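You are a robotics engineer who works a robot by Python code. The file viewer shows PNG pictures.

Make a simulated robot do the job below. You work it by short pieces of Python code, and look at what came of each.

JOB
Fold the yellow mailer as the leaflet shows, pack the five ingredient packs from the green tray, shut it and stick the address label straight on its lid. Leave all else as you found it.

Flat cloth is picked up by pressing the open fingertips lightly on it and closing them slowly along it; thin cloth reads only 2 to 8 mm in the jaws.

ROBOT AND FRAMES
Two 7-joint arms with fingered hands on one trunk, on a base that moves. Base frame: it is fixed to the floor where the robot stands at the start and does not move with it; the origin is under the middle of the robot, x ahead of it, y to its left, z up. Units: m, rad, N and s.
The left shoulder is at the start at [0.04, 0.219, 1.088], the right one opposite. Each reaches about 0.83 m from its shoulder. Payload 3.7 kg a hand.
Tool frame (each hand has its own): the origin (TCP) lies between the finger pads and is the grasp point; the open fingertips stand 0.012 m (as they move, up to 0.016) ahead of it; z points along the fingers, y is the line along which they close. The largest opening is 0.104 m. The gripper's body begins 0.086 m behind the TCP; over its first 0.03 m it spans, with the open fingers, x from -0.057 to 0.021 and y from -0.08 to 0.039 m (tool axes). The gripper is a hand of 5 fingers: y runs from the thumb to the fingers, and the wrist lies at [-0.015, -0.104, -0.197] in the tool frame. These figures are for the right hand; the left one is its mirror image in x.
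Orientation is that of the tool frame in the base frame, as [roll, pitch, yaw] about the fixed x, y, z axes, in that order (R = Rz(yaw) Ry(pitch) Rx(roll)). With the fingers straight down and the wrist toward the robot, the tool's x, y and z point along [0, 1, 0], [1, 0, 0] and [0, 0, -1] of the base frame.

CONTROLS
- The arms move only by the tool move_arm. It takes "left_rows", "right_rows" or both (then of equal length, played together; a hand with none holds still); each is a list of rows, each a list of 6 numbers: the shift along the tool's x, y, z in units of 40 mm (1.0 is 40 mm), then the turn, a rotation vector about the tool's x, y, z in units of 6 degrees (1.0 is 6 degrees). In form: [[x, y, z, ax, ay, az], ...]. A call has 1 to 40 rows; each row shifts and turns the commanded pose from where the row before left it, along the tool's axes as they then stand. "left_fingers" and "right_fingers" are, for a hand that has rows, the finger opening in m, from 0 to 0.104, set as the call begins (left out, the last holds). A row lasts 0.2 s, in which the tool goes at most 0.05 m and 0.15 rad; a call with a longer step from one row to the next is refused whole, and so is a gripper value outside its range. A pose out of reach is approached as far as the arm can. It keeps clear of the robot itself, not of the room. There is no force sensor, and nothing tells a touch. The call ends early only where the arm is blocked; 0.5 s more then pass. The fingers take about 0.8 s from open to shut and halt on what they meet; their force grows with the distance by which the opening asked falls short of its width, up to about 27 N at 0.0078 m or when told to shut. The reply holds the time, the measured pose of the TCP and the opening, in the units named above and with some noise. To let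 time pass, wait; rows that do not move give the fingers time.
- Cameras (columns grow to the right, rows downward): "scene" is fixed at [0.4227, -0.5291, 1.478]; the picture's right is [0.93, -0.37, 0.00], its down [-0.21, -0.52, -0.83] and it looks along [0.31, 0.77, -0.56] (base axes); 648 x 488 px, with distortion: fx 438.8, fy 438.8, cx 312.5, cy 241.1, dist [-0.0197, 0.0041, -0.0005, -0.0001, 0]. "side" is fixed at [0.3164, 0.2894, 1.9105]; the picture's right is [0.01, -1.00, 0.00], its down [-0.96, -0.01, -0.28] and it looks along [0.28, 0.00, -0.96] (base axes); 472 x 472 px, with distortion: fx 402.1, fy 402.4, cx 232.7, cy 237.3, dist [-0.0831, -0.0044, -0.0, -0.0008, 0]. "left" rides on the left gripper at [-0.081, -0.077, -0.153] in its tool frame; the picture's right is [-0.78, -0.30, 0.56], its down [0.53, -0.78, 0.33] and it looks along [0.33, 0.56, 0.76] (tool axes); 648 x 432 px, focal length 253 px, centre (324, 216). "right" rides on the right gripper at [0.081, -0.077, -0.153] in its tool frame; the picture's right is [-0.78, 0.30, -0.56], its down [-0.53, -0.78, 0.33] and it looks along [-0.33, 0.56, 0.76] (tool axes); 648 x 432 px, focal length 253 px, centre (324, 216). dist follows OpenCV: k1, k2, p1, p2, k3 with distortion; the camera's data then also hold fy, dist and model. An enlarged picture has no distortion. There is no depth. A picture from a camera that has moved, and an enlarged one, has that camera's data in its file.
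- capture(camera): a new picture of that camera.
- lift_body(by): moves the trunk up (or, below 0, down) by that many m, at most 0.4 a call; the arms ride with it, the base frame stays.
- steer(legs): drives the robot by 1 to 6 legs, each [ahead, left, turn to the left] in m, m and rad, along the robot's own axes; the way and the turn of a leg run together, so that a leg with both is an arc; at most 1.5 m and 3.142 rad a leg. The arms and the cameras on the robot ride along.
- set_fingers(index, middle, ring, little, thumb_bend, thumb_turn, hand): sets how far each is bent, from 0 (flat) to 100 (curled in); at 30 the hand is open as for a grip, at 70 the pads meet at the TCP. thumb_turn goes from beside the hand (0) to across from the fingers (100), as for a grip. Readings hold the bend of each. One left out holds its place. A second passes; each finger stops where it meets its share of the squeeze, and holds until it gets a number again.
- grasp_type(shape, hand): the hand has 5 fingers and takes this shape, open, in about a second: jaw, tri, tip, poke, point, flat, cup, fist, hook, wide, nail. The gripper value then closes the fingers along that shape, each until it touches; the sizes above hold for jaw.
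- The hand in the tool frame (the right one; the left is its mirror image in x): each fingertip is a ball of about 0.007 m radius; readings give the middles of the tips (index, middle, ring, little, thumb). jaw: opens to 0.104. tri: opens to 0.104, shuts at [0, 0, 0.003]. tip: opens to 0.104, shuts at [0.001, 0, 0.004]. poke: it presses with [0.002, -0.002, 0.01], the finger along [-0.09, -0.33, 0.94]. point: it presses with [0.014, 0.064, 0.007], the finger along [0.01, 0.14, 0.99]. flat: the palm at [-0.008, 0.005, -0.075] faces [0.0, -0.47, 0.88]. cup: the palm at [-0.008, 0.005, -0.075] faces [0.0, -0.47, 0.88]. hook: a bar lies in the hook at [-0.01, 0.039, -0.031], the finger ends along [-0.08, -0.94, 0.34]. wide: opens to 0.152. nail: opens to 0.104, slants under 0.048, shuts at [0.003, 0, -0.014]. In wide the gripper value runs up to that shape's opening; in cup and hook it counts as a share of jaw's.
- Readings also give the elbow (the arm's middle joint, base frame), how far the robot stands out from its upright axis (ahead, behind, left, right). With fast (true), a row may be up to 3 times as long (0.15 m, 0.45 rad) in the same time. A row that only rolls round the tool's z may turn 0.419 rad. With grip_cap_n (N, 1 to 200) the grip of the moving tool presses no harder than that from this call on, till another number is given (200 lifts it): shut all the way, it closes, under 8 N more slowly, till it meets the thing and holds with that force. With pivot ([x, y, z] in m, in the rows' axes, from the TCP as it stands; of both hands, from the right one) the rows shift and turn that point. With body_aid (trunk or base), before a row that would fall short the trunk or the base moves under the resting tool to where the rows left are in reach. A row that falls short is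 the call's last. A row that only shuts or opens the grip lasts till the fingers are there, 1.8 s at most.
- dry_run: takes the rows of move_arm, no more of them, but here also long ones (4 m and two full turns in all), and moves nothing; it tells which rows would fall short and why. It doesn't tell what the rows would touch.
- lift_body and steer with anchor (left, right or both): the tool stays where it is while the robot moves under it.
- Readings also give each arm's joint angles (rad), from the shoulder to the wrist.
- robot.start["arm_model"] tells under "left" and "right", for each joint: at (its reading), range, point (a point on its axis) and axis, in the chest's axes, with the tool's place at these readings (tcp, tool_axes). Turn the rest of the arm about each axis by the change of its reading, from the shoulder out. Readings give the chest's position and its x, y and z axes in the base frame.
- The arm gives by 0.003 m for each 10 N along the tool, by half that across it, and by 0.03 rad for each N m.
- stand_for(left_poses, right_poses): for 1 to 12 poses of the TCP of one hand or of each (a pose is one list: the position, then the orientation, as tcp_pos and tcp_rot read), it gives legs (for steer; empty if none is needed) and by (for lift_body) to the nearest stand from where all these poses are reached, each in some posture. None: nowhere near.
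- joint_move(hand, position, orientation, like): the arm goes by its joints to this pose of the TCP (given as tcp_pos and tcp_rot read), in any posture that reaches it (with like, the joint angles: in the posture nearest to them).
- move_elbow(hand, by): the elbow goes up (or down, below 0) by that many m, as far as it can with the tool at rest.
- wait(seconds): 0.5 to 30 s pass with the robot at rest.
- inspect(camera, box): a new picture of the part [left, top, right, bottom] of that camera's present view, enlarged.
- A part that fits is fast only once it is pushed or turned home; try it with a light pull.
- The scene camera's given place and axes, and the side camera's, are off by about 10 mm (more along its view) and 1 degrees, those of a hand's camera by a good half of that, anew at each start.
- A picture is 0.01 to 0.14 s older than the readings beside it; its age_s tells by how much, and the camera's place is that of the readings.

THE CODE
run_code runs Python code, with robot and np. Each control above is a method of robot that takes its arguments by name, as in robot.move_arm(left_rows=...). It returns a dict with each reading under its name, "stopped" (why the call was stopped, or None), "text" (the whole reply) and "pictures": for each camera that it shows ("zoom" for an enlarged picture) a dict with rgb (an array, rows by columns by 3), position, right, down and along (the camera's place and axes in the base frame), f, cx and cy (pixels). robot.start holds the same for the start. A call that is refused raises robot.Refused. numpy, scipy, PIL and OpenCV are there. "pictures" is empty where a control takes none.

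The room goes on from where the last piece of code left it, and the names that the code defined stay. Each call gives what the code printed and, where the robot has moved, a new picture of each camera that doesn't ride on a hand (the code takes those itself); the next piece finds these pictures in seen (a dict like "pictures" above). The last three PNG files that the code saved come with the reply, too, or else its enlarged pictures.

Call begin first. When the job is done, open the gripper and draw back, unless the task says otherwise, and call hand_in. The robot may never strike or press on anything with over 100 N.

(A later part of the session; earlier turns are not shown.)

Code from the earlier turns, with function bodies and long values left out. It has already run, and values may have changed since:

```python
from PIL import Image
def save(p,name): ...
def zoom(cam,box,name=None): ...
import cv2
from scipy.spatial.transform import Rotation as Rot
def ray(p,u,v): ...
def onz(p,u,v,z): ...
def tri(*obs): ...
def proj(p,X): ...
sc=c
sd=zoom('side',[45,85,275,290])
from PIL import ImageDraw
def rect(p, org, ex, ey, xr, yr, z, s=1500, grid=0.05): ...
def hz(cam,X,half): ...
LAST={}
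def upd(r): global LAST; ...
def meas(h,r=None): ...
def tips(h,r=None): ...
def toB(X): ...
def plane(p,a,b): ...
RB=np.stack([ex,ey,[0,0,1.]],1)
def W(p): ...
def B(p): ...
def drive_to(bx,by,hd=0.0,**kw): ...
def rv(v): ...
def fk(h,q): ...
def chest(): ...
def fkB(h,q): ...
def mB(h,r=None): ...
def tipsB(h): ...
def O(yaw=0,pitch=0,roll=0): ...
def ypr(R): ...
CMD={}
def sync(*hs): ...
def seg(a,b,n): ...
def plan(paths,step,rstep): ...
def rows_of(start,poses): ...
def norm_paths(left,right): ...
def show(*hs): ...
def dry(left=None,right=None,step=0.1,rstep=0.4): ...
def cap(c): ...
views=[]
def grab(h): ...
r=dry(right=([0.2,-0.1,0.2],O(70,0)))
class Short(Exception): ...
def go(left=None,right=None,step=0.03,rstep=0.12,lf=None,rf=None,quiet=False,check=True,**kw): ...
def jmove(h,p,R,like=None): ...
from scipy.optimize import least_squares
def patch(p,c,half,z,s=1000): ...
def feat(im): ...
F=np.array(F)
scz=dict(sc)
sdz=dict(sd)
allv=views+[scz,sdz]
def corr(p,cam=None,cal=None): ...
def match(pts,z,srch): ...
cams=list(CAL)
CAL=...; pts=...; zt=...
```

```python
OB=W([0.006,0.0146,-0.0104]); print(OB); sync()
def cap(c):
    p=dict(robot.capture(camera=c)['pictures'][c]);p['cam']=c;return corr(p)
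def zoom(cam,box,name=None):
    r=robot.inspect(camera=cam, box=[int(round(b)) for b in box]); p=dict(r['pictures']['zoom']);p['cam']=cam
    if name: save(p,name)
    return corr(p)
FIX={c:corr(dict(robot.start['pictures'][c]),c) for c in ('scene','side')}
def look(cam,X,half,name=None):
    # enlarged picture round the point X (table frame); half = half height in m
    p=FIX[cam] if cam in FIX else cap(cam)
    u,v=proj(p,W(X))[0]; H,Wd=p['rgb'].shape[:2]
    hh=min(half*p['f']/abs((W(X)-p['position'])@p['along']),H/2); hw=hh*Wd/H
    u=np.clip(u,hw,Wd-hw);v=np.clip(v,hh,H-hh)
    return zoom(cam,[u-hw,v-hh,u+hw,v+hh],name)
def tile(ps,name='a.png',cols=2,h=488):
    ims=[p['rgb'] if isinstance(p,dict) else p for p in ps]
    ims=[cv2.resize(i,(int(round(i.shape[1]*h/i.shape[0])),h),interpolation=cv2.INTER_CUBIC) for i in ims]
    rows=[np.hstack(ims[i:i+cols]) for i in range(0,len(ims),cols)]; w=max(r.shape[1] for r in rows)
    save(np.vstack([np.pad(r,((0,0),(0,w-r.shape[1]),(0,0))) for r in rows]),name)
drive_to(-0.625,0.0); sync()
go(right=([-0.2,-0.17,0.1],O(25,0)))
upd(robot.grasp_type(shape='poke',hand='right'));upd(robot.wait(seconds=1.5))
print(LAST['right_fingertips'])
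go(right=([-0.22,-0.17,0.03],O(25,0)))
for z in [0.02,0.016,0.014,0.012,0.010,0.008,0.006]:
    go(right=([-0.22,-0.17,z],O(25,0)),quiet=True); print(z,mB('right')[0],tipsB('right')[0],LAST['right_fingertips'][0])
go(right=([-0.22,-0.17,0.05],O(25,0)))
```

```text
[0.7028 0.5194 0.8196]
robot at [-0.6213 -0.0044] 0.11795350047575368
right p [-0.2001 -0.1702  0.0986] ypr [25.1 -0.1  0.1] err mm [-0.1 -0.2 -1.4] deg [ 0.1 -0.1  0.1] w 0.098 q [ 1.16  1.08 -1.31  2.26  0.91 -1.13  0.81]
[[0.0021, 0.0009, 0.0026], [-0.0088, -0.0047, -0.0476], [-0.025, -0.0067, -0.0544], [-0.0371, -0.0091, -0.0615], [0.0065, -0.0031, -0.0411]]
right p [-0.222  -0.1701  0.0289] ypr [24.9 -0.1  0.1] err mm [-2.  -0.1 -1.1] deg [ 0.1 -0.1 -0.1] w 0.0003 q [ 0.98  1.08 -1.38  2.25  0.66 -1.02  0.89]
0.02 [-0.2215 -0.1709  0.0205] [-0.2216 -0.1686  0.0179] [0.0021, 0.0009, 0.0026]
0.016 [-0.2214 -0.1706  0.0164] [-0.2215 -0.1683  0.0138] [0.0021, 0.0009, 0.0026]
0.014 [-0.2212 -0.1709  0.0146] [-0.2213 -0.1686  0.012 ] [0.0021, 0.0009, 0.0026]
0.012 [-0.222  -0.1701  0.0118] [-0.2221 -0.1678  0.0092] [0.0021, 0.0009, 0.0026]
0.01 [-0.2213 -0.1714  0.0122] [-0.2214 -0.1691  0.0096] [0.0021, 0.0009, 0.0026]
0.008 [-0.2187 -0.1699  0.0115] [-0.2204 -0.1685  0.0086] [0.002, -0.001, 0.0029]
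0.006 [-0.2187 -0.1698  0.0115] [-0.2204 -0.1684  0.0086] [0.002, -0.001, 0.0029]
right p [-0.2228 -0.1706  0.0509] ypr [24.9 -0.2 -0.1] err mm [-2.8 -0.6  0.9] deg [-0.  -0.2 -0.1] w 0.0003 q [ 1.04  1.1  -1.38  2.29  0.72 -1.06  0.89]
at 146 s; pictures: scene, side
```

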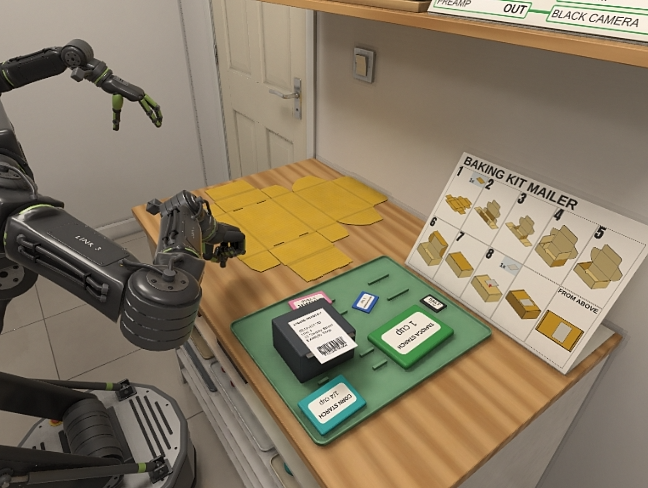

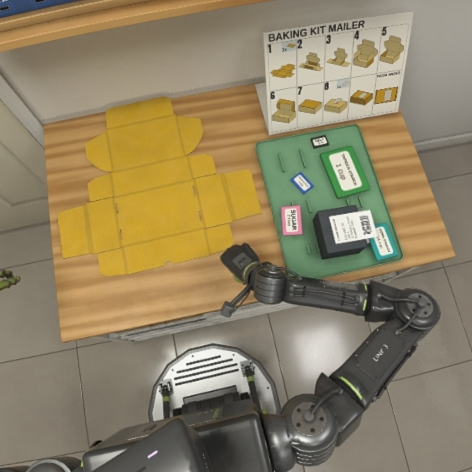

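```python
PARK={'right':(np.array([-0.30,-0.50,0.28]),O(0,0)),'left':(np.array([-0.30,0.50,0.28]),O(0,0))}
go(right=[([-0.22,-0.2,0.25],O(20,0)),([-0.1,-0.45,0.25],O(0,0))])
cs=B(FIX['scene']['position']); print(cs)
P=np.array([-0.22,0.05,0.25]); d=P-cs; d/=np.linalg.norm(d)
yw=np.degrees(np.arctan2(d[1],d[0]))-90; rl=np.degrees(np.arcsin(d[2])); print(yw,rl)
go(left=(P,O(yw,0,rl)))
```

```text
right p [-0.1021 -0.453   0.2501] ypr [ 0.1 -0.1  0.1] err mm [-2.1 -3.   0.1] deg [ 0.1 -0.1  0.1] w 0.0003 q [ 1.43  1.3  -1.08  1.57  1.37 -1.3   0.25]
[-0.5246 -0.9545  0.659 ]
-16.86973063830534 -21.28714369842125
left p [-0.2206  0.0481  0.2497] ypr [-17.   -0.  -20.9] err mm [-0.6 -1.9 -0.3] deg [ 0.4 -0.2 -0.2] w 0.1036 q [ 1.43  0.79 -1.13  2.25  1.25 -1.33  1.26]
at 153 s; pictures: scene, side
```

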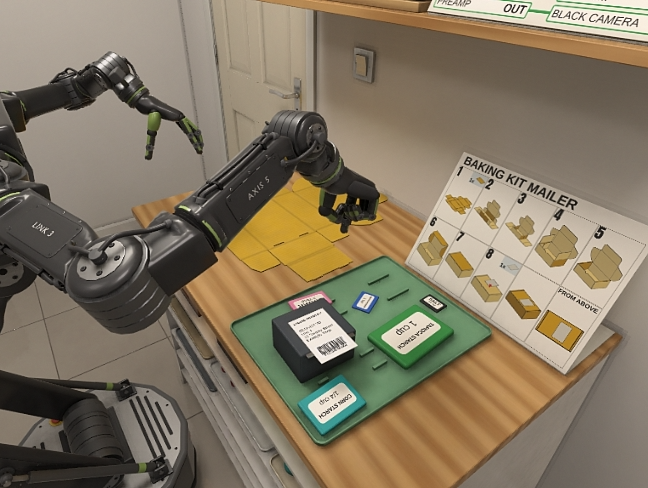

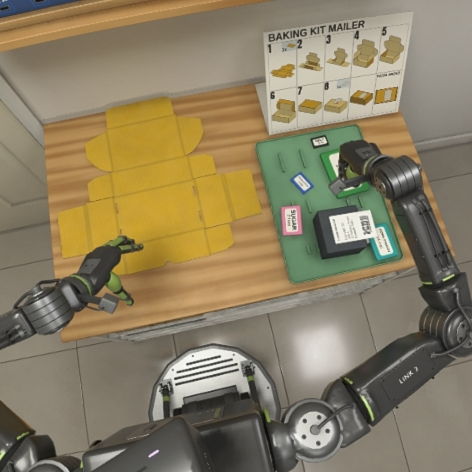

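```python
def planeview(p,o,u,v,ur,vr,s,grid=0.01,lab=0.02):
    # picture on the plane through o (table frame): right = u, down = v
    us=np.arange(ur[0],ur[1],1/s);vs=np.arange(vr[0],vr[1],1/s);U,V=np.meshgrid(us,vs)
    P=W(np.array(o)+U[...,None]*np.array(u)+V[...,None]*np.array(v)).reshape(-1,3)
    uv=proj(p,P).reshape(*U.shape,2).astype(np.float32)
    im=Image.fromarray(cv2.remap(p['rgb'],uv[...,0],uv[...,1],cv2.INTER_CUBIC));d=ImageDraw.Draw(im,'RGBA')
    for a in np.arange(np.ceil(ur[0]/grid),ur[1]/grid):
        x=(a*grid-ur[0])*s; big=abs(a*grid/lab-round(a*grid/lab))<1e-6
        d.line([(x,0),(x,im.height)],fill=(0,0,255,90 if big else 35))
        if big:d.text((x+2,2),'%d'%round(a*grid*1000),fill=(255,0,0,255))
    for a in np.arange(np.ceil(vr[0]/grid),vr[1]/grid):
        y=(a*grid-vr[0])*s; big=abs(a*grid/lab-round(a*grid/lab))<1e-6
        d.line([(0,y),(im.width,y)],fill=(0,0,255,90 if big else 35))
        if big:d.text((2,y),'%d'%round(a*grid*1000),fill=(255,0,0,255))
    return im,d
def handview(h='left',ur=(-0.12,0.12),vr=(-0.15,0.03),s=3000):
    p,R=mB(h); z=look('scene',p+R@[0,0,-0.06],0.1)
    im,d=planeview(z,p,R[:,1],R[:,2],ur,vr,s)
    for t in LAST[h+'_fingertips']:
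        x,y=(t[1]-ur[0])*s,(t[2]-vr[0])*s; r=0.007*s; d.ellipse([x-r,y-r,x+r,y+r],outline=(255,255,0,255))
    return np.array(im)
def shape(h,s,w=None,t=1.0):
    upd(robot.grasp_type(shape=s,hand=h))
    if w is not None: grip(h,w)
    if t: upd(robot.wait(seconds=t))
def grip(h,w,n=5,**kw):
    return upd(robot.move_arm(**{h+'_rows':[[0]*6]*n,h+'_fingers':float(w)},**kw))
ims=[]
for s_,w in [('jaw',None),('jaw',0.003),('nail',0.06),('nail',0.045),('poke',None),('point',None)]:
    shape('left',s_,w); ims.append(handview()); print(s_,w,LAST['left_fingertips'])
tile(ims,cols=2,h=540)
```

```text
jaw None [[-0.0057, 0.0579, 0.0039], [0.0111, 0.0587, 0.0037], [0.0279, 0.0601, 0.0007], [0.0435, 0.0573, -0.0184], [0.0, -0.059, 0.0016]]
jaw 0.003 [[-0.0058, 0.0092, 0.0038], [0.0104, 0.0093, 0.0045], [0.0268, 0.0085, 0.0002], [0.0428, 0.0109, -0.0122], [0.0004, -0.0098, 0.0029]]
nail 0.06 [[0.0001, 0.0371, -0.0049], [0.0088, -0.0044, -0.0472], [0.0248, -0.007, -0.0549], [0.0377, -0.0082, -0.0607], [0.0001, -0.038, -0.006]]
nail 0.045 [[-0.0006, 0.0289, -0.0138], [0.0088, -0.0044, -0.0472], [0.0248, -0.007, -0.0549], [0.0362, -0.0073, -0.0619], [-0.0003, -0.0296, -0.0148]]
poke None [[-0.002, 0.0009, 0.0028], [0.0093, -0.0049, -0.0467], [0.0244, -0.0069, -0.0549], [0.0381, -0.0079, -0.0624], [-0.0062, -0.0028, -0.0407]]
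point None [[-0.0144, 0.0623, 0.0005], [0.0094, -0.0076, -0.057], [0.0255, -0.0094, -0.0628], [0.0371, -0.0101, -0.0674], [-0.0182, 0.0307, -0.0267]]
at 174 s; pictures: scene, side, a.png
```

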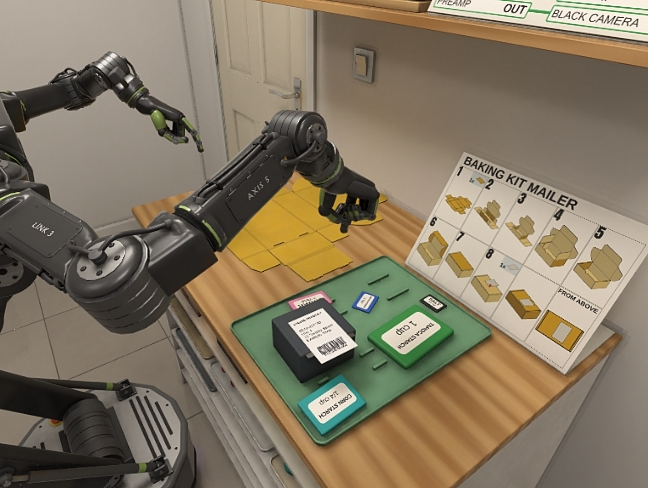

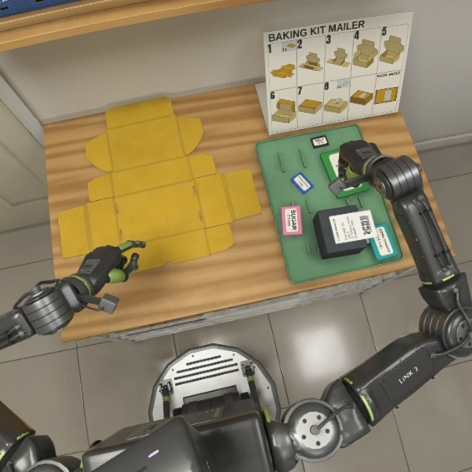

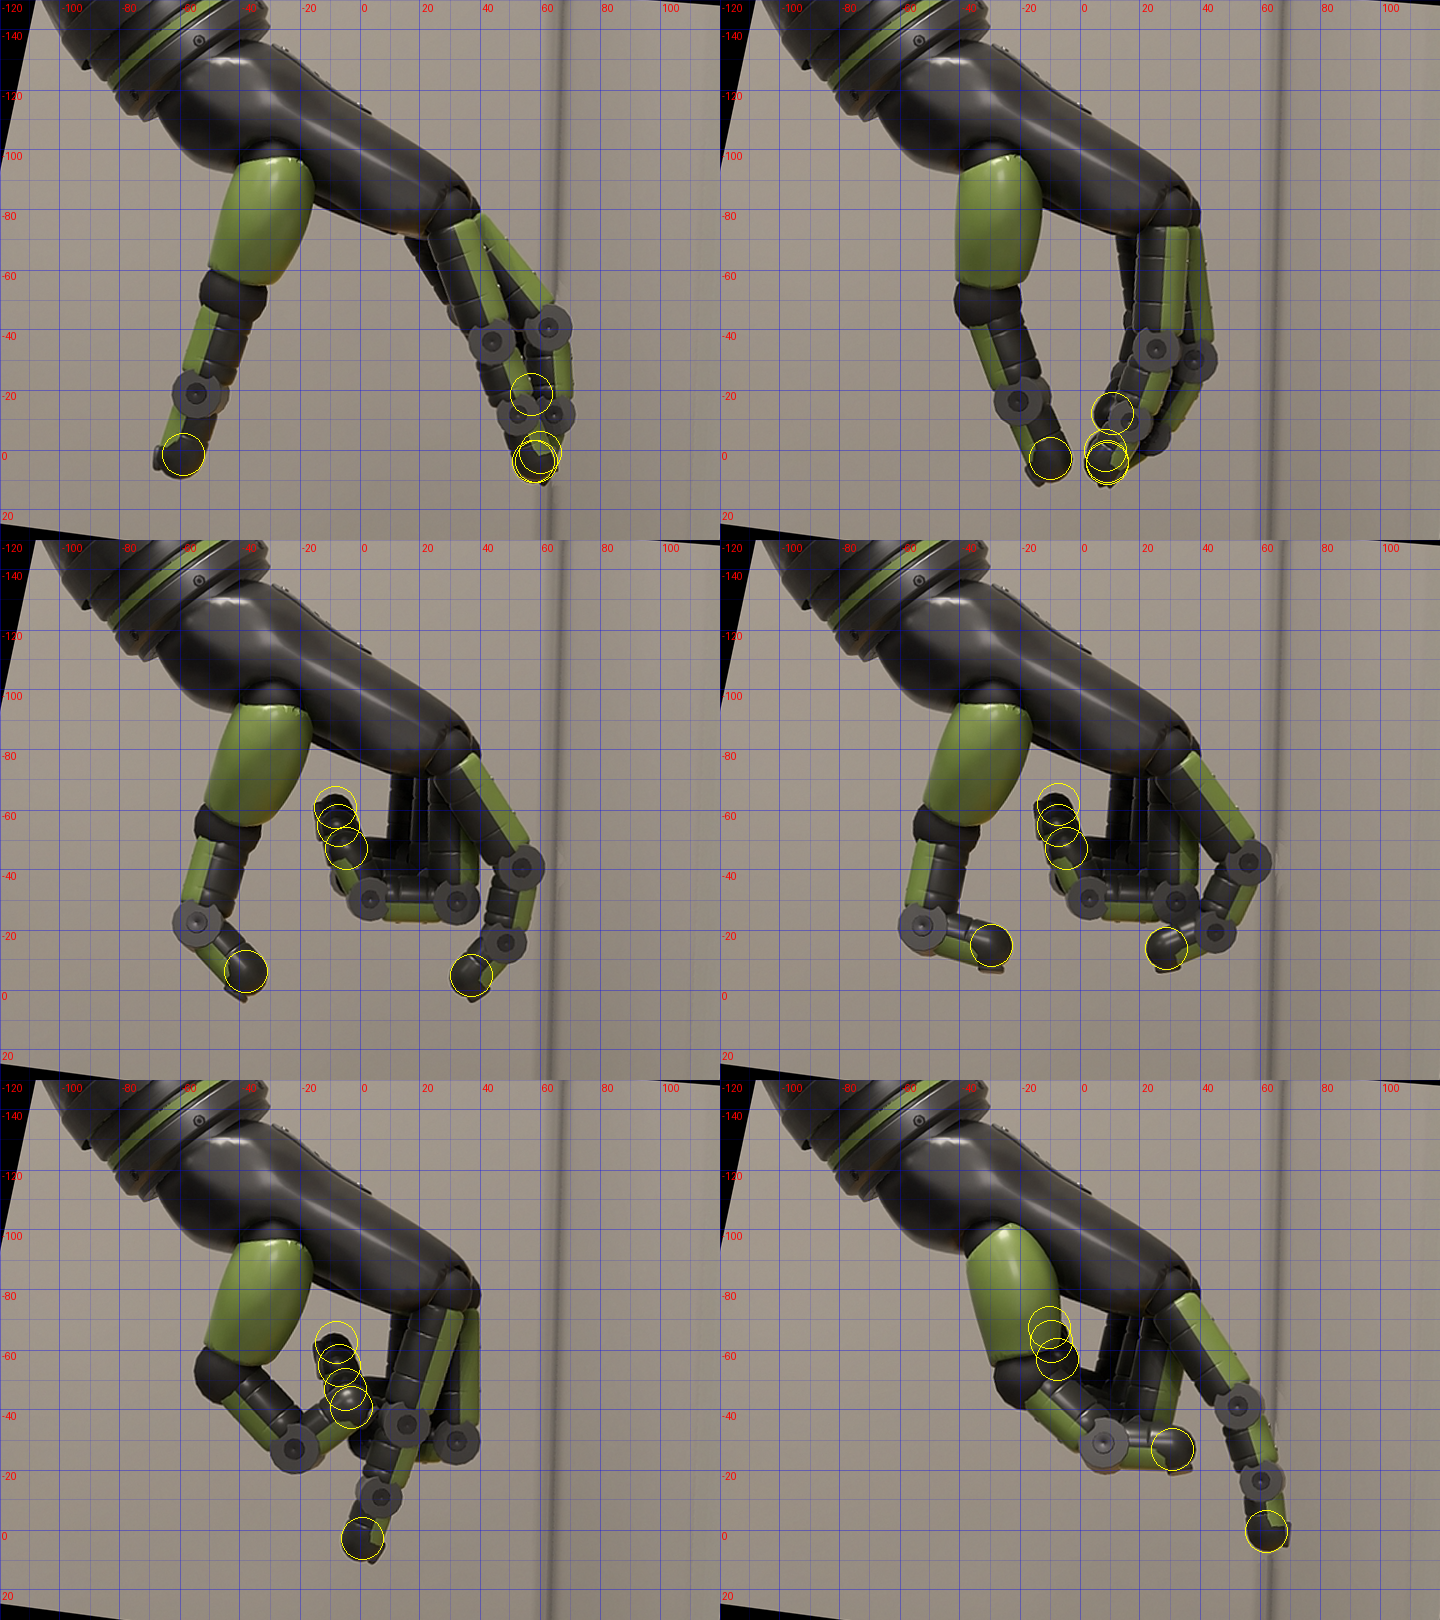

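```python
def Ot(yaw=0,tilt=0,roll=0):
    # yaw about vertical, then tilt about the hand's own cross axis (+ = wrist up and over), roll about its closing line
    return O(yaw,tilt,roll)
shape('left','jaw',0.104)
Rl=O(-60,-1.2,0)
go(left=([-0.02,0.0,0.08],Rl))
go(left=([-0.02,0.0,0.022],Rl))
for z in [0.017,0.015,0.013,0.0115]:
    go(left=([-0.02,0.0,z],Rl),quiet=True); print(z,mB('left')[0],tipsB('left')[:,2])
```

```text
left p [-0.0216 -0.0006  0.0813] ypr [-60.4  -1.1  -0. ] err mm [-1.6 -0.6  1.3] deg [ 0.1  0.  -0.4] w 0.1028 q [ 1.28  0.3  -1.28  1.13  1.43 -0.99 -0.32]
left p [-0.0222 -0.0014  0.0234] ypr [-60.1  -1.1   0.1] err mm [-2.2 -1.4  1.4] deg [ 0.1  0.  -0.1] w 0.1028 q [ 1.21  0.27 -1.33  1.06  1.44 -0.89 -0.39]
0.017 [-0.0215 -0.0009  0.0176] [0.0165 0.0151 0.0182 0.0377 0.0147]
0.015 [-0.0222 -0.0019  0.0155] [0.0144 0.013  0.0161 0.0356 0.0126]
0.013 [-0.0209 -0.0014  0.0137] [0.0126 0.0112 0.0143 0.0338 0.0108]
0.0115 [-0.0208 -0.0004  0.0141] [0.0131 0.0118 0.0148 0.0343 0.0106]
at 183 s; pictures: scene, side
```

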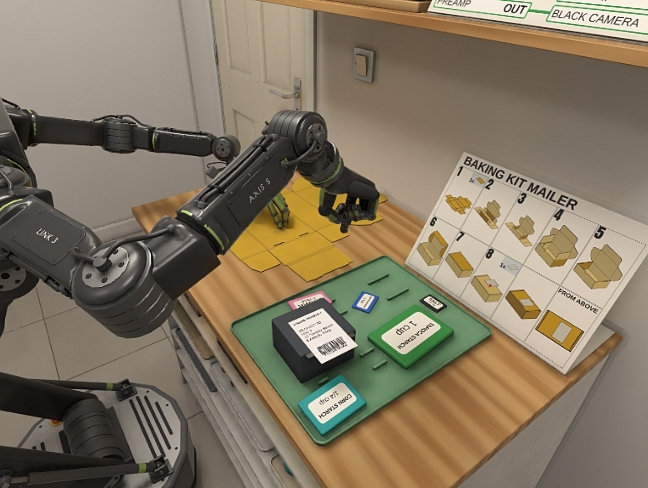

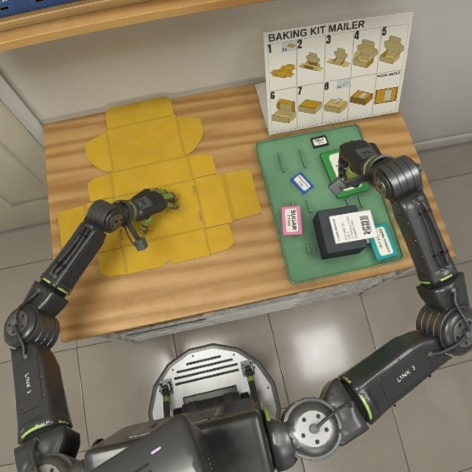

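```python
go(left=([-0.06,0.0,0.0115],Rl),step=0.006)
print(tipsB('left'))
def top(name='a.png',c=(0,0),half=0.3,z=0.003,s=1800):
    p=look('side',[c[0],c[1],z],half*1.15)
    im,d=planeview(p,[0,0,z],[0,-1,0],[-1,0,0],(-c[1]-half,-c[1]+half),(-c[0]-half,-c[0]+half),s,0.05,0.05)
    if name: im.save(name)
    return np.array(im)
top(c=(0.0,0),half=0.33,s=1500);
```

```text
left p [-0.0607 -0.0007  0.0141] ypr [-60.2  -1.2   0.2] err mm [-0.7 -0.7  2.6] deg [ 0.1 -0.2 -0.1] w 0.0964 q [ 1.17  0.37 -1.36  1.29  1.32 -0.86 -0.22]
[[-0.0373 -0.0541  0.0131]
 [-0.0211 -0.0466  0.0118]
 [-0.0071 -0.0395  0.0149]
 [ 0.0052 -0.0286  0.0344]
 [-0.0896  0.0508  0.0117]]
at 185 s; pictures: scene, side, a.png
```

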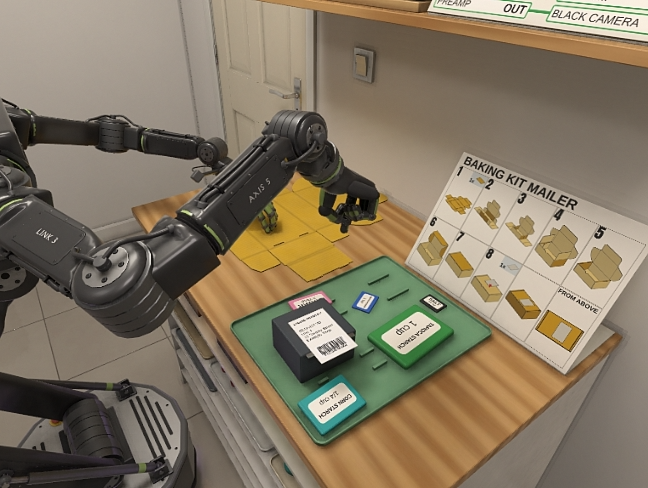

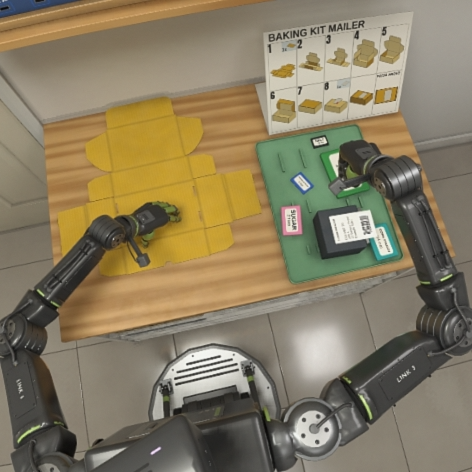

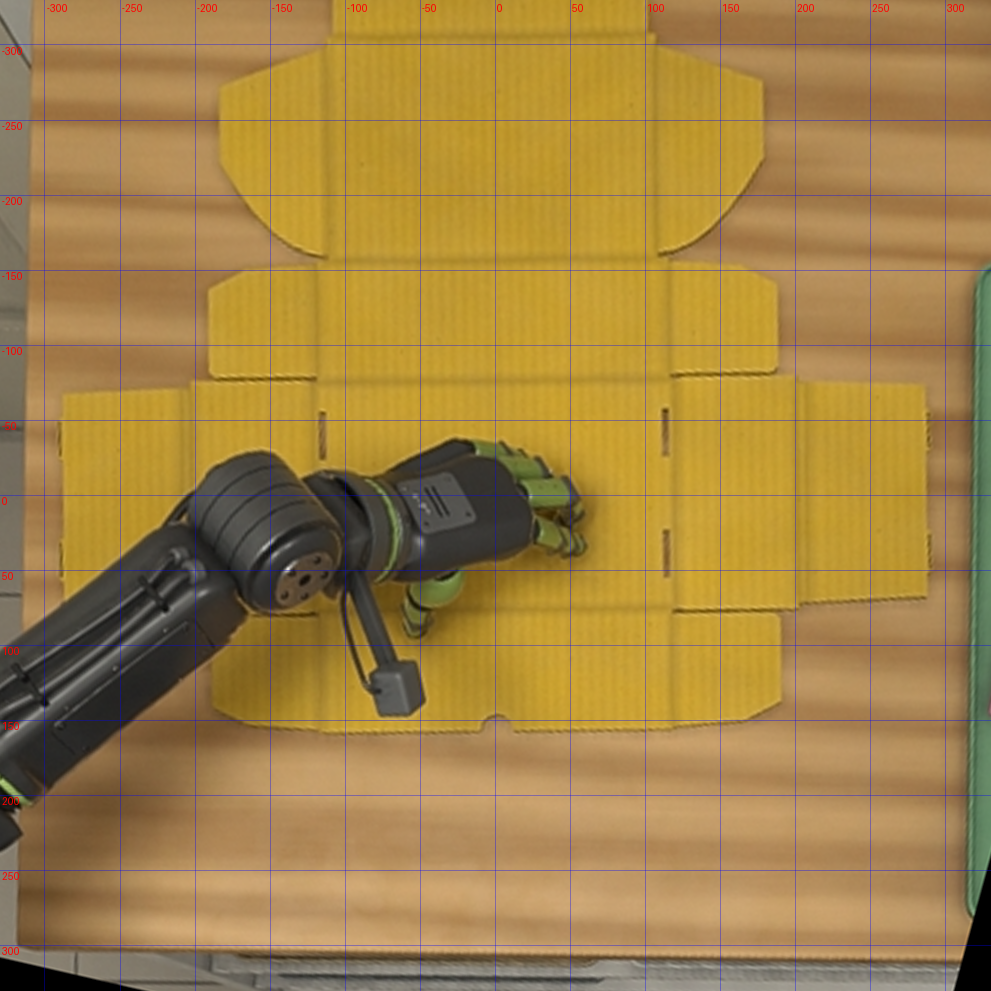

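```python
go(left=([-0.06,0.05,0.06],Rl),quiet=True)
def padshape(h):
    upd(robot.set_fingers(index=18,middle=12,ring=19,little=15,thumb_bend=100,thumb_turn=0,hand=h)); upd(robot.wait(seconds=1.5)); print(LAST[h+'_fingertips'])
padshape('left')
def at(h,pt,R,loc):
    # TCP pose that puts the tool point loc at pt
    return (np.array(pt,float)-R@np.array(loc,float),R)
def tiploc(h,i): return np.array(LAST[h+'_fingertips'][i])
Rl=O(-50,0,0); loc=tiploc('left',1)
go(left=at('left',[0.03,0,0.03],Rl,loc))
for z in [0.014,0.011,0.009,0.007]:
    go(left=at('left',[0.03,0,z],Rl,loc),quiet=True); print(z,(mB('left')[0]-CMD['left'][0]),tipsB('left')[:,2])
go(left=at('left',[-0.01,0,0.007],Rl,loc),step=0.006); print(tipsB('left'))
top(c=(0.0,0),half=0.33,s=1500);
```

```text
[[-0.0091, 0.0725, -0.0034], [0.0116, 0.0892, -0.0054], [0.0296, 0.0746, -0.0055], [0.0483, 0.0657, -0.0255], [-0.0385, 0.0425, -0.0506]]
left p [-0.0375  0.0593  0.0265] ypr [-50.1  -0.3   0.1] err mm [-1.3 -1.6  1.9] deg [-0.2 -0.2 -0.1] w 0.0489 q [ 1.19  0.48 -1.34  1.31  1.29 -0.88 -0.09]
0.014 [ 0.0002 -0.0018  0.0026] [0.0148 0.0169 0.017  0.037  0.0613]
0.011 [-0.0017 -0.0016  0.003 ] [0.0121 0.0143 0.0144 0.0345 0.0586]
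0.009 [-0.0012 -0.0007  0.002 ] [0.0099 0.0115 0.0116 0.0316 0.0557]
0.007 [-0.0002 -0.002   0.0018] [0.0095 0.0094 0.0095 0.0296 0.0536]
left p [-0.0777  0.0602  0.0031] ypr [-50.2  -0.4   0.3] err mm [-1.5 -0.7  1.5] deg [-0.1 -0.5 -0.2] w 0.0499 q [ 1.13  0.55 -1.38  1.49  1.17 -0.83  0.05]
[[-0.0372 -0.0029  0.0097]
 [-0.0118 -0.001   0.0091]
 [-0.0073  0.0218  0.0092]
 [ 0.0013  0.0406  0.0293]
 [-0.0806  0.0021  0.0565]]
at 196 s; pictures: scene, side, a.png
```

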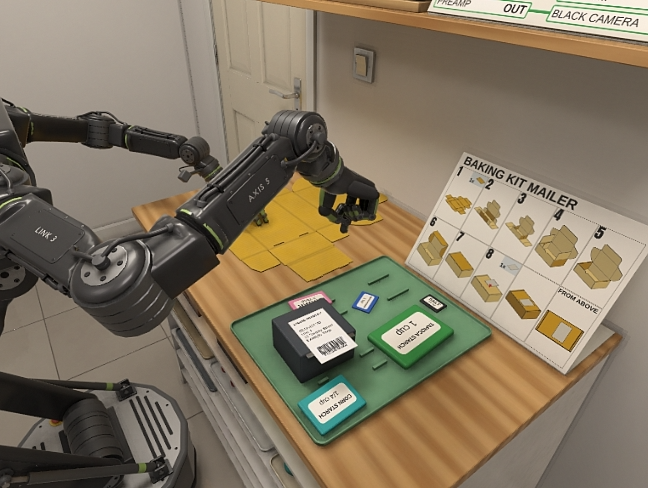

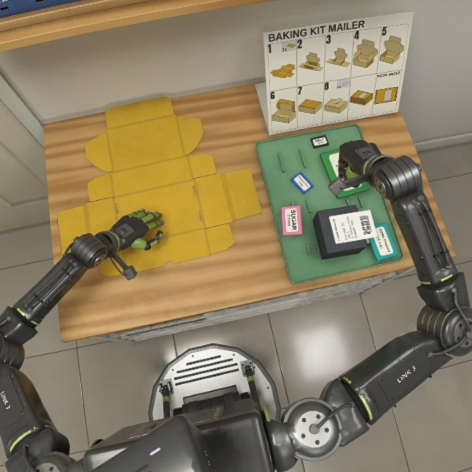

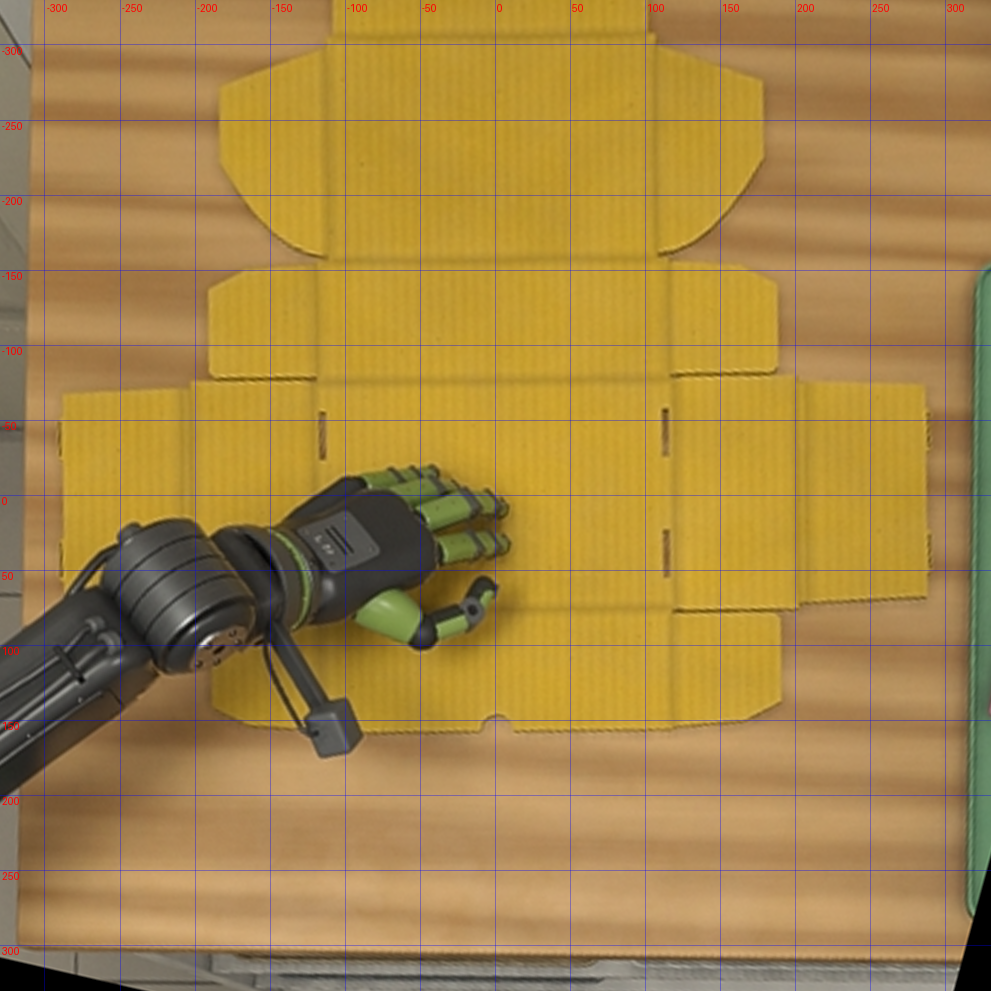

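```python
go(left=at('left',[0.03,0,0.02],Rl,loc),quiet=True)
for z in [0.007,0.005,0.003,0.002]:
    go(left=at('left',[0.03,0,z],Rl,loc),quiet=True); print(z,(mB('left')[0]-CMD['left'][0]),tipsB('left')[:,2],LAST['left_bend'])
go(left=at('left',[0.0,0,0.002],Rl,loc),step=0.004); print(tipsB('left'))
top(c=(0.0,0),half=0.33,s=1500);
```

```text
0.007 [-0.0026 -0.0015  0.0013] [0.0098 0.0088 0.0091 0.0291 0.0555] [19.0, 12.0, 19.0, 15.0, 100.0, 13.0]
0.005 [-0.0007 -0.0004  0.0027] [0.0097 0.0092 0.0087 0.0287 0.0548] [17.0, 11.0, 19.0, 15.0, 100.0, 16.0]
0.003 [-0.0004 -0.0015  0.0043] [0.0094 0.01   0.0089 0.0289 0.0546] [17.0, 12.0, 19.0, 15.0, 100.0, 6.0]
0.002 [-0.0019 -0.0004  0.0046] [0.0117 0.0097 0.01   0.0282 0.054 ] [13.0, 11.0, 18.0, 15.0, 100.0, 15.0]
left p [-0.0667  0.0583  0.0019] ypr [-49.9  -1.    0.3] err mm [-0.5 -2.6  5.3] deg [-0.6 -0.9  0.1] w 0.0508 q [ 1.12  0.53 -1.36  1.43  1.18 -0.82  0.  ]
[[-0.0227 -0.0064  0.0109]
 [ 0.0011 -0.0024  0.0087]
 [ 0.0013  0.0207  0.0093]
 [ 0.0121  0.0394  0.0288]
 [-0.07    0.0006  0.0568]]
at 202 s; pictures: scene, side, a.png
```

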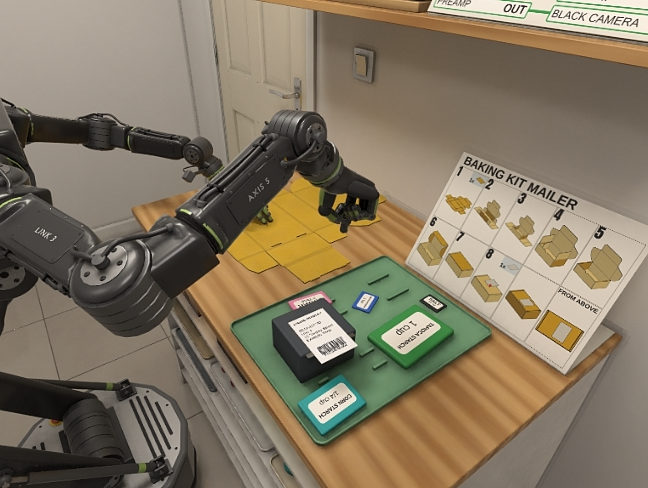

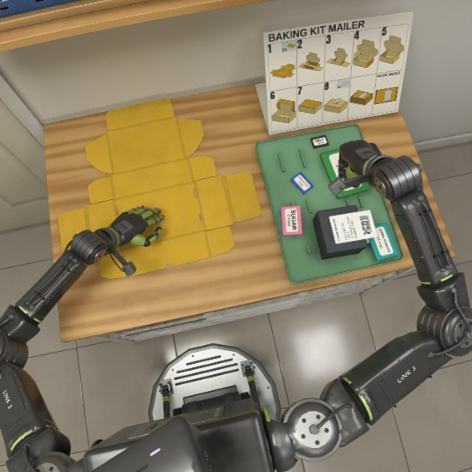

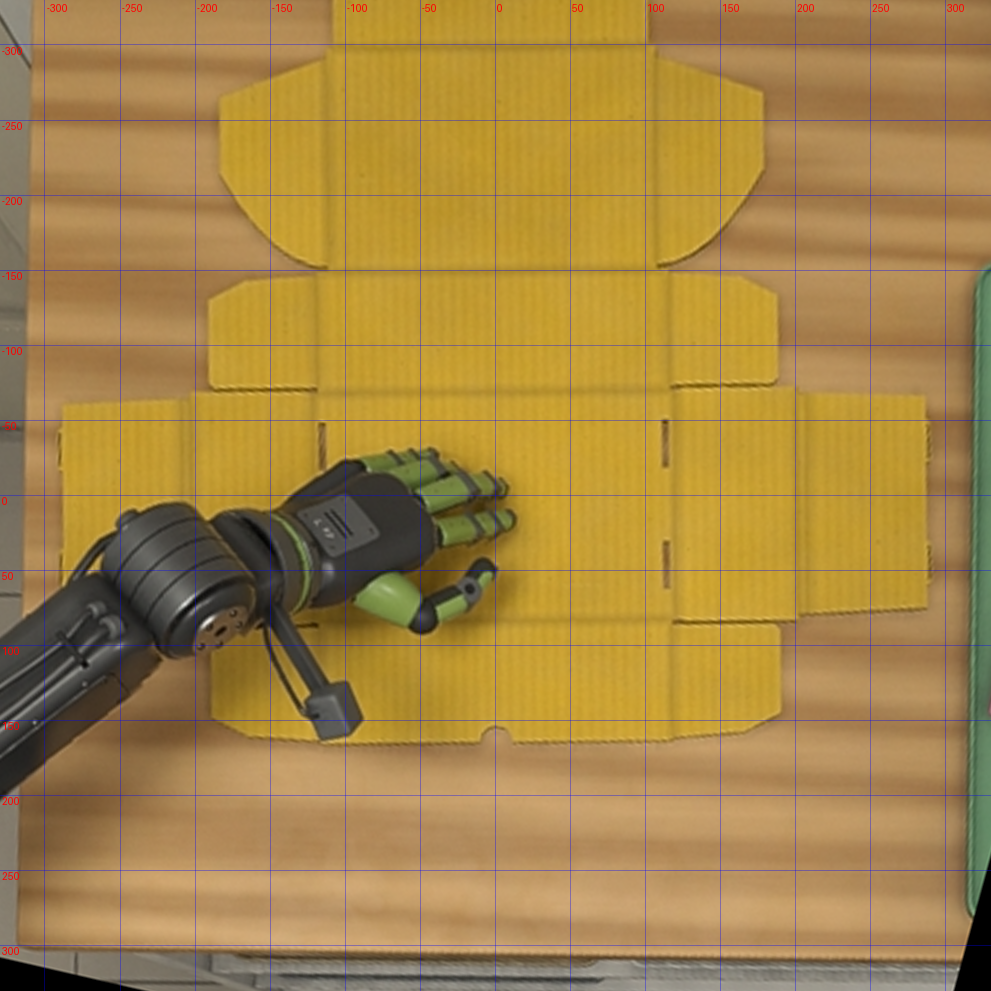

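```python
go(left=at('left',[0.0,0.05,0.08],Rl,loc),quiet=True)
go(right=([-0.05,-0.28,0.2],O(0,0)),left=([-0.05,0.24,0.15],O(0,0)),quiet=True)
shape('left','point',t=0);shape('right','point',t=2)
locL=tiploc('left',0);locR=tiploc('right',0);print(locL,locR)
def both(x,z,y=0.245,**kw): return go(left=at('left',[x,y,z],O(0,-5),locL),right=at('right',[x,-y,z],O(0,-5),locR),**kw)
both(0.09,0.04)
both(0.09,0.012,quiet=True);print(tipsB('left')[0],tipsB('right')[0])
both(0.09,0.007,quiet=True);print(tipsB('left')[0],tipsB('right')[0])
both(0.05,0.007,step=0.006);print(tipsB('left')[0],tipsB('right')[0])
top(c=(0.0,0),half=0.33,s=1500);
```

```text
[-0.013   0.0593  0.0023] [0.0137 0.0618 0.0007]
left p [0.0297 0.2582 0.0388] ypr [-0.2 -5.1  0.1] err mm [-1.1  0.2  1.7] deg [ 0.1 -0.1 -0.2] w 0.0 q [ 1.17  0.72 -1.3   1.32  0.8  -0.9   0.75]
right p [ 0.0264 -0.2605  0.0337] ypr [ 0.2 -4.8  0.2] err mm [-2.  -1.8 -1.6] deg [0.2 0.2 0.2] w 0.0959 q [ 1.12  0.73 -1.25  1.33  0.79 -0.91  0.73]
[0.0893 0.2446 0.0137] [ 0.088  -0.2454  0.0119]
[0.0891 0.243  0.0098] [ 0.0875 -0.2458  0.0069]
left p [-0.01    0.2573  0.0064] ypr [-0.2 -5.2  0.1] err mm [-0.7 -0.7  2.3] deg [ 0.1 -0.2 -0.2] w 0.0959 q [ 1.05  0.79 -1.29  1.48  0.68 -0.9   0.87]
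right p [-0.0129 -0.26    0.0034] ypr [ 0.1 -4.9  0.3] err mm [-1.3 -1.3  1.1] deg [0.3 0.1 0.1] w 0.0 q [ 1.01  0.81 -1.23  1.48  0.67 -0.9   0.85]
[0.0525 0.2433 0.0132] [ 0.0499 -0.2465  0.0098]
at 216 s; pictures: scene, side, a.png
```

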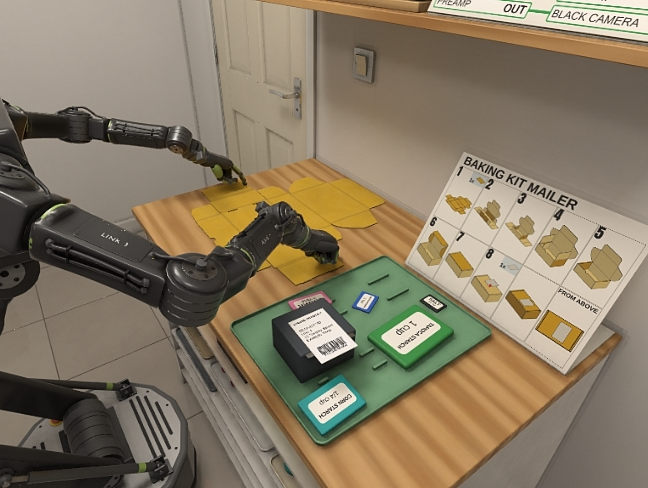

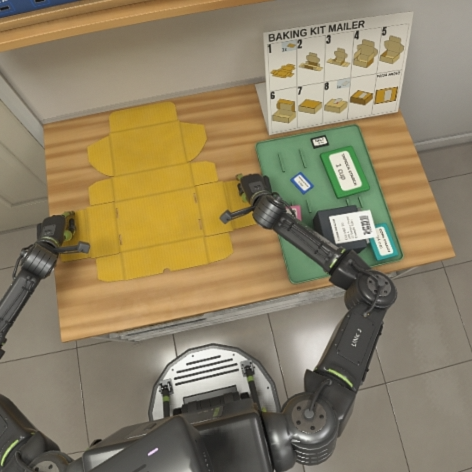

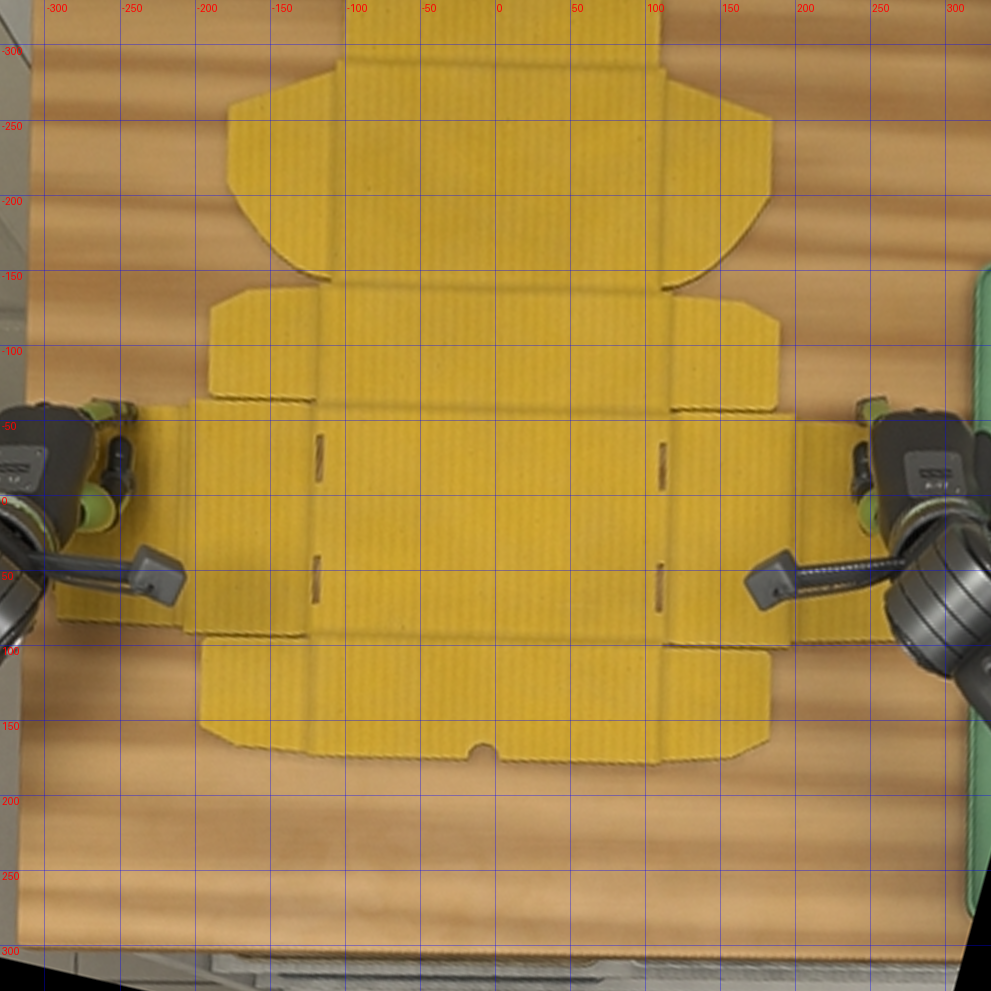

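```python
both(0.05,0.06,quiet=True)
shape('left','nail',0.045,t=0);shape('right','nail',0.045,t=1.5)
locL=np.array([-0.0005,0.0288,-0.0143]);locR=np.array([0.0005,0.0288,-0.0143]);print(tiploc('left',0),tiploc('right',0))
def both(x,z,y=0.245,dx=0.005,dzl=0,**kw): return go(left=at('left',[x+dx,y,z+dzl],O(0,7),locL),right=at('right',[x-dx,-y,z],O(0,7),locR),**kw)
both(0.072,0.03)
for z in [0.012,0.009,0.007,0.005]:
    both(0.072,z,quiet=True);print(z,tipsB('left')[0],tipsB('right')[0],mB('left')[0]-CMD['left'][0],mB('right')[0]-CMD['right'][0])
tile([look('left',tipsB('left')[0],0.04),look('right',tipsB('right')[0],0.04)])
```

```text
[-0.0011  0.0288 -0.0136] [ 0.0008  0.03   -0.0134]
left p [0.0456 0.2447 0.0211] ypr [-0.3  7.   0.1] err mm [-1.1 -0.8  1.8] deg [ 0.1 -0.  -0.3] w 0.0447 q [ 1.24  0.52 -1.29  0.96  1.03 -1.02  0.48]
right p [ 0.0355 -0.2462  0.0185] ypr [0.3 6.7 0.2] err mm [-1.2 -0.7 -0.8] deg [ 0.2 -0.3  0.2] w 0.0442 q [ 1.2   0.56 -1.25  1.04  0.99 -1.03  0.51]
0.012 [0.0754 0.2431 0.0151] [ 0.0674 -0.2452  0.0108] [-0.0015 -0.0012  0.0038] [-0.0006 -0.0006 -0.0003]
0.009 [0.075  0.2432 0.0117] [ 0.0677 -0.247   0.0096] [-0.002  -0.001   0.0034] [-0.0003 -0.0024  0.0015]
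0.007 [0.0759 0.243  0.0097] [ 0.0666 -0.246   0.0069] [-0.001  -0.0013  0.0034] [-0.0014 -0.0014  0.0008]
0.005 [0.0754 0.2414 0.0071] [ 0.0657 -0.2462  0.0075] [-0.0015 -0.0028  0.0027] [-0.0009 -0.0017  0.0027]
at 230 s; pictures: scene, side, a.png
```

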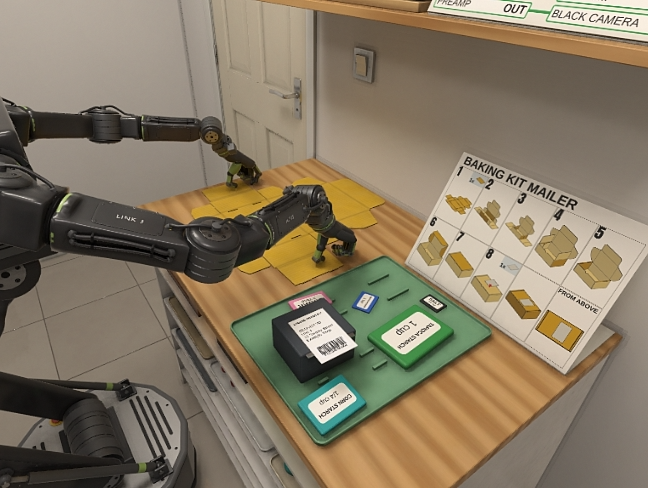

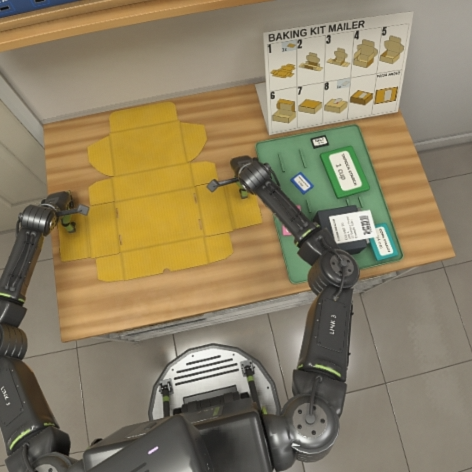

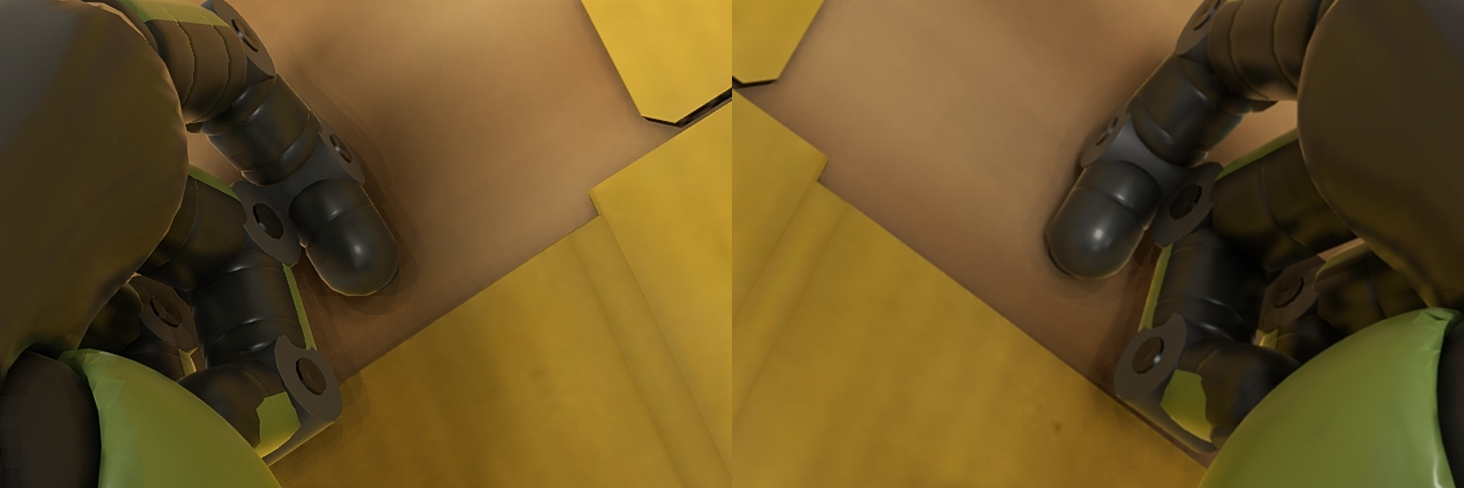

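```python
print(fkB('right',LAST['right_joint angles'])[2])
both(0.047,0.005,step=0.004,dzl=-0.001);print(tipsB('left')[0],tipsB('right')[0])
tile([look('left',tipsB('left')[0],0.04),look('right',tipsB('right')[0],0.04),look('scene',tipsB('right')[0],0.06),top(None,c=(0,0),half=0.33,s=740)])
```

```text
[[-0.5794 -0.153   0.3478]
 [-0.5792 -0.2215  0.3477]
 [-0.5044 -0.2705  0.3151]
 [-0.3183 -0.3684  0.241 ]
 [-0.2262 -0.3473  0.2248]
 [-0.0458 -0.2656  0.2048]
 [-0.0179 -0.2651  0.1574]]
left p [ 0.0202  0.2447 -0.0026] ypr [-0.3  6.7  0. ] err mm [-1.5 -0.8  4.1] deg [-0.  -0.3 -0.3] w 0.0452 q [ 1.18  0.58 -1.33  1.09  0.99 -0.98  0.59]
right p [ 0.0116 -0.2473 -0.004 ] ypr [0.1 6.3 0.3] err mm [-0.1 -1.8  1.7] deg [ 0.3 -0.7  0.1] w 0.0441 q [ 1.13  0.62 -1.26  1.17  0.94 -1.01  0.61]
[0.0516 0.2434 0.0072] [ 0.0425 -0.2466  0.0057]
at 232 s; pictures: scene, side, a.png
```

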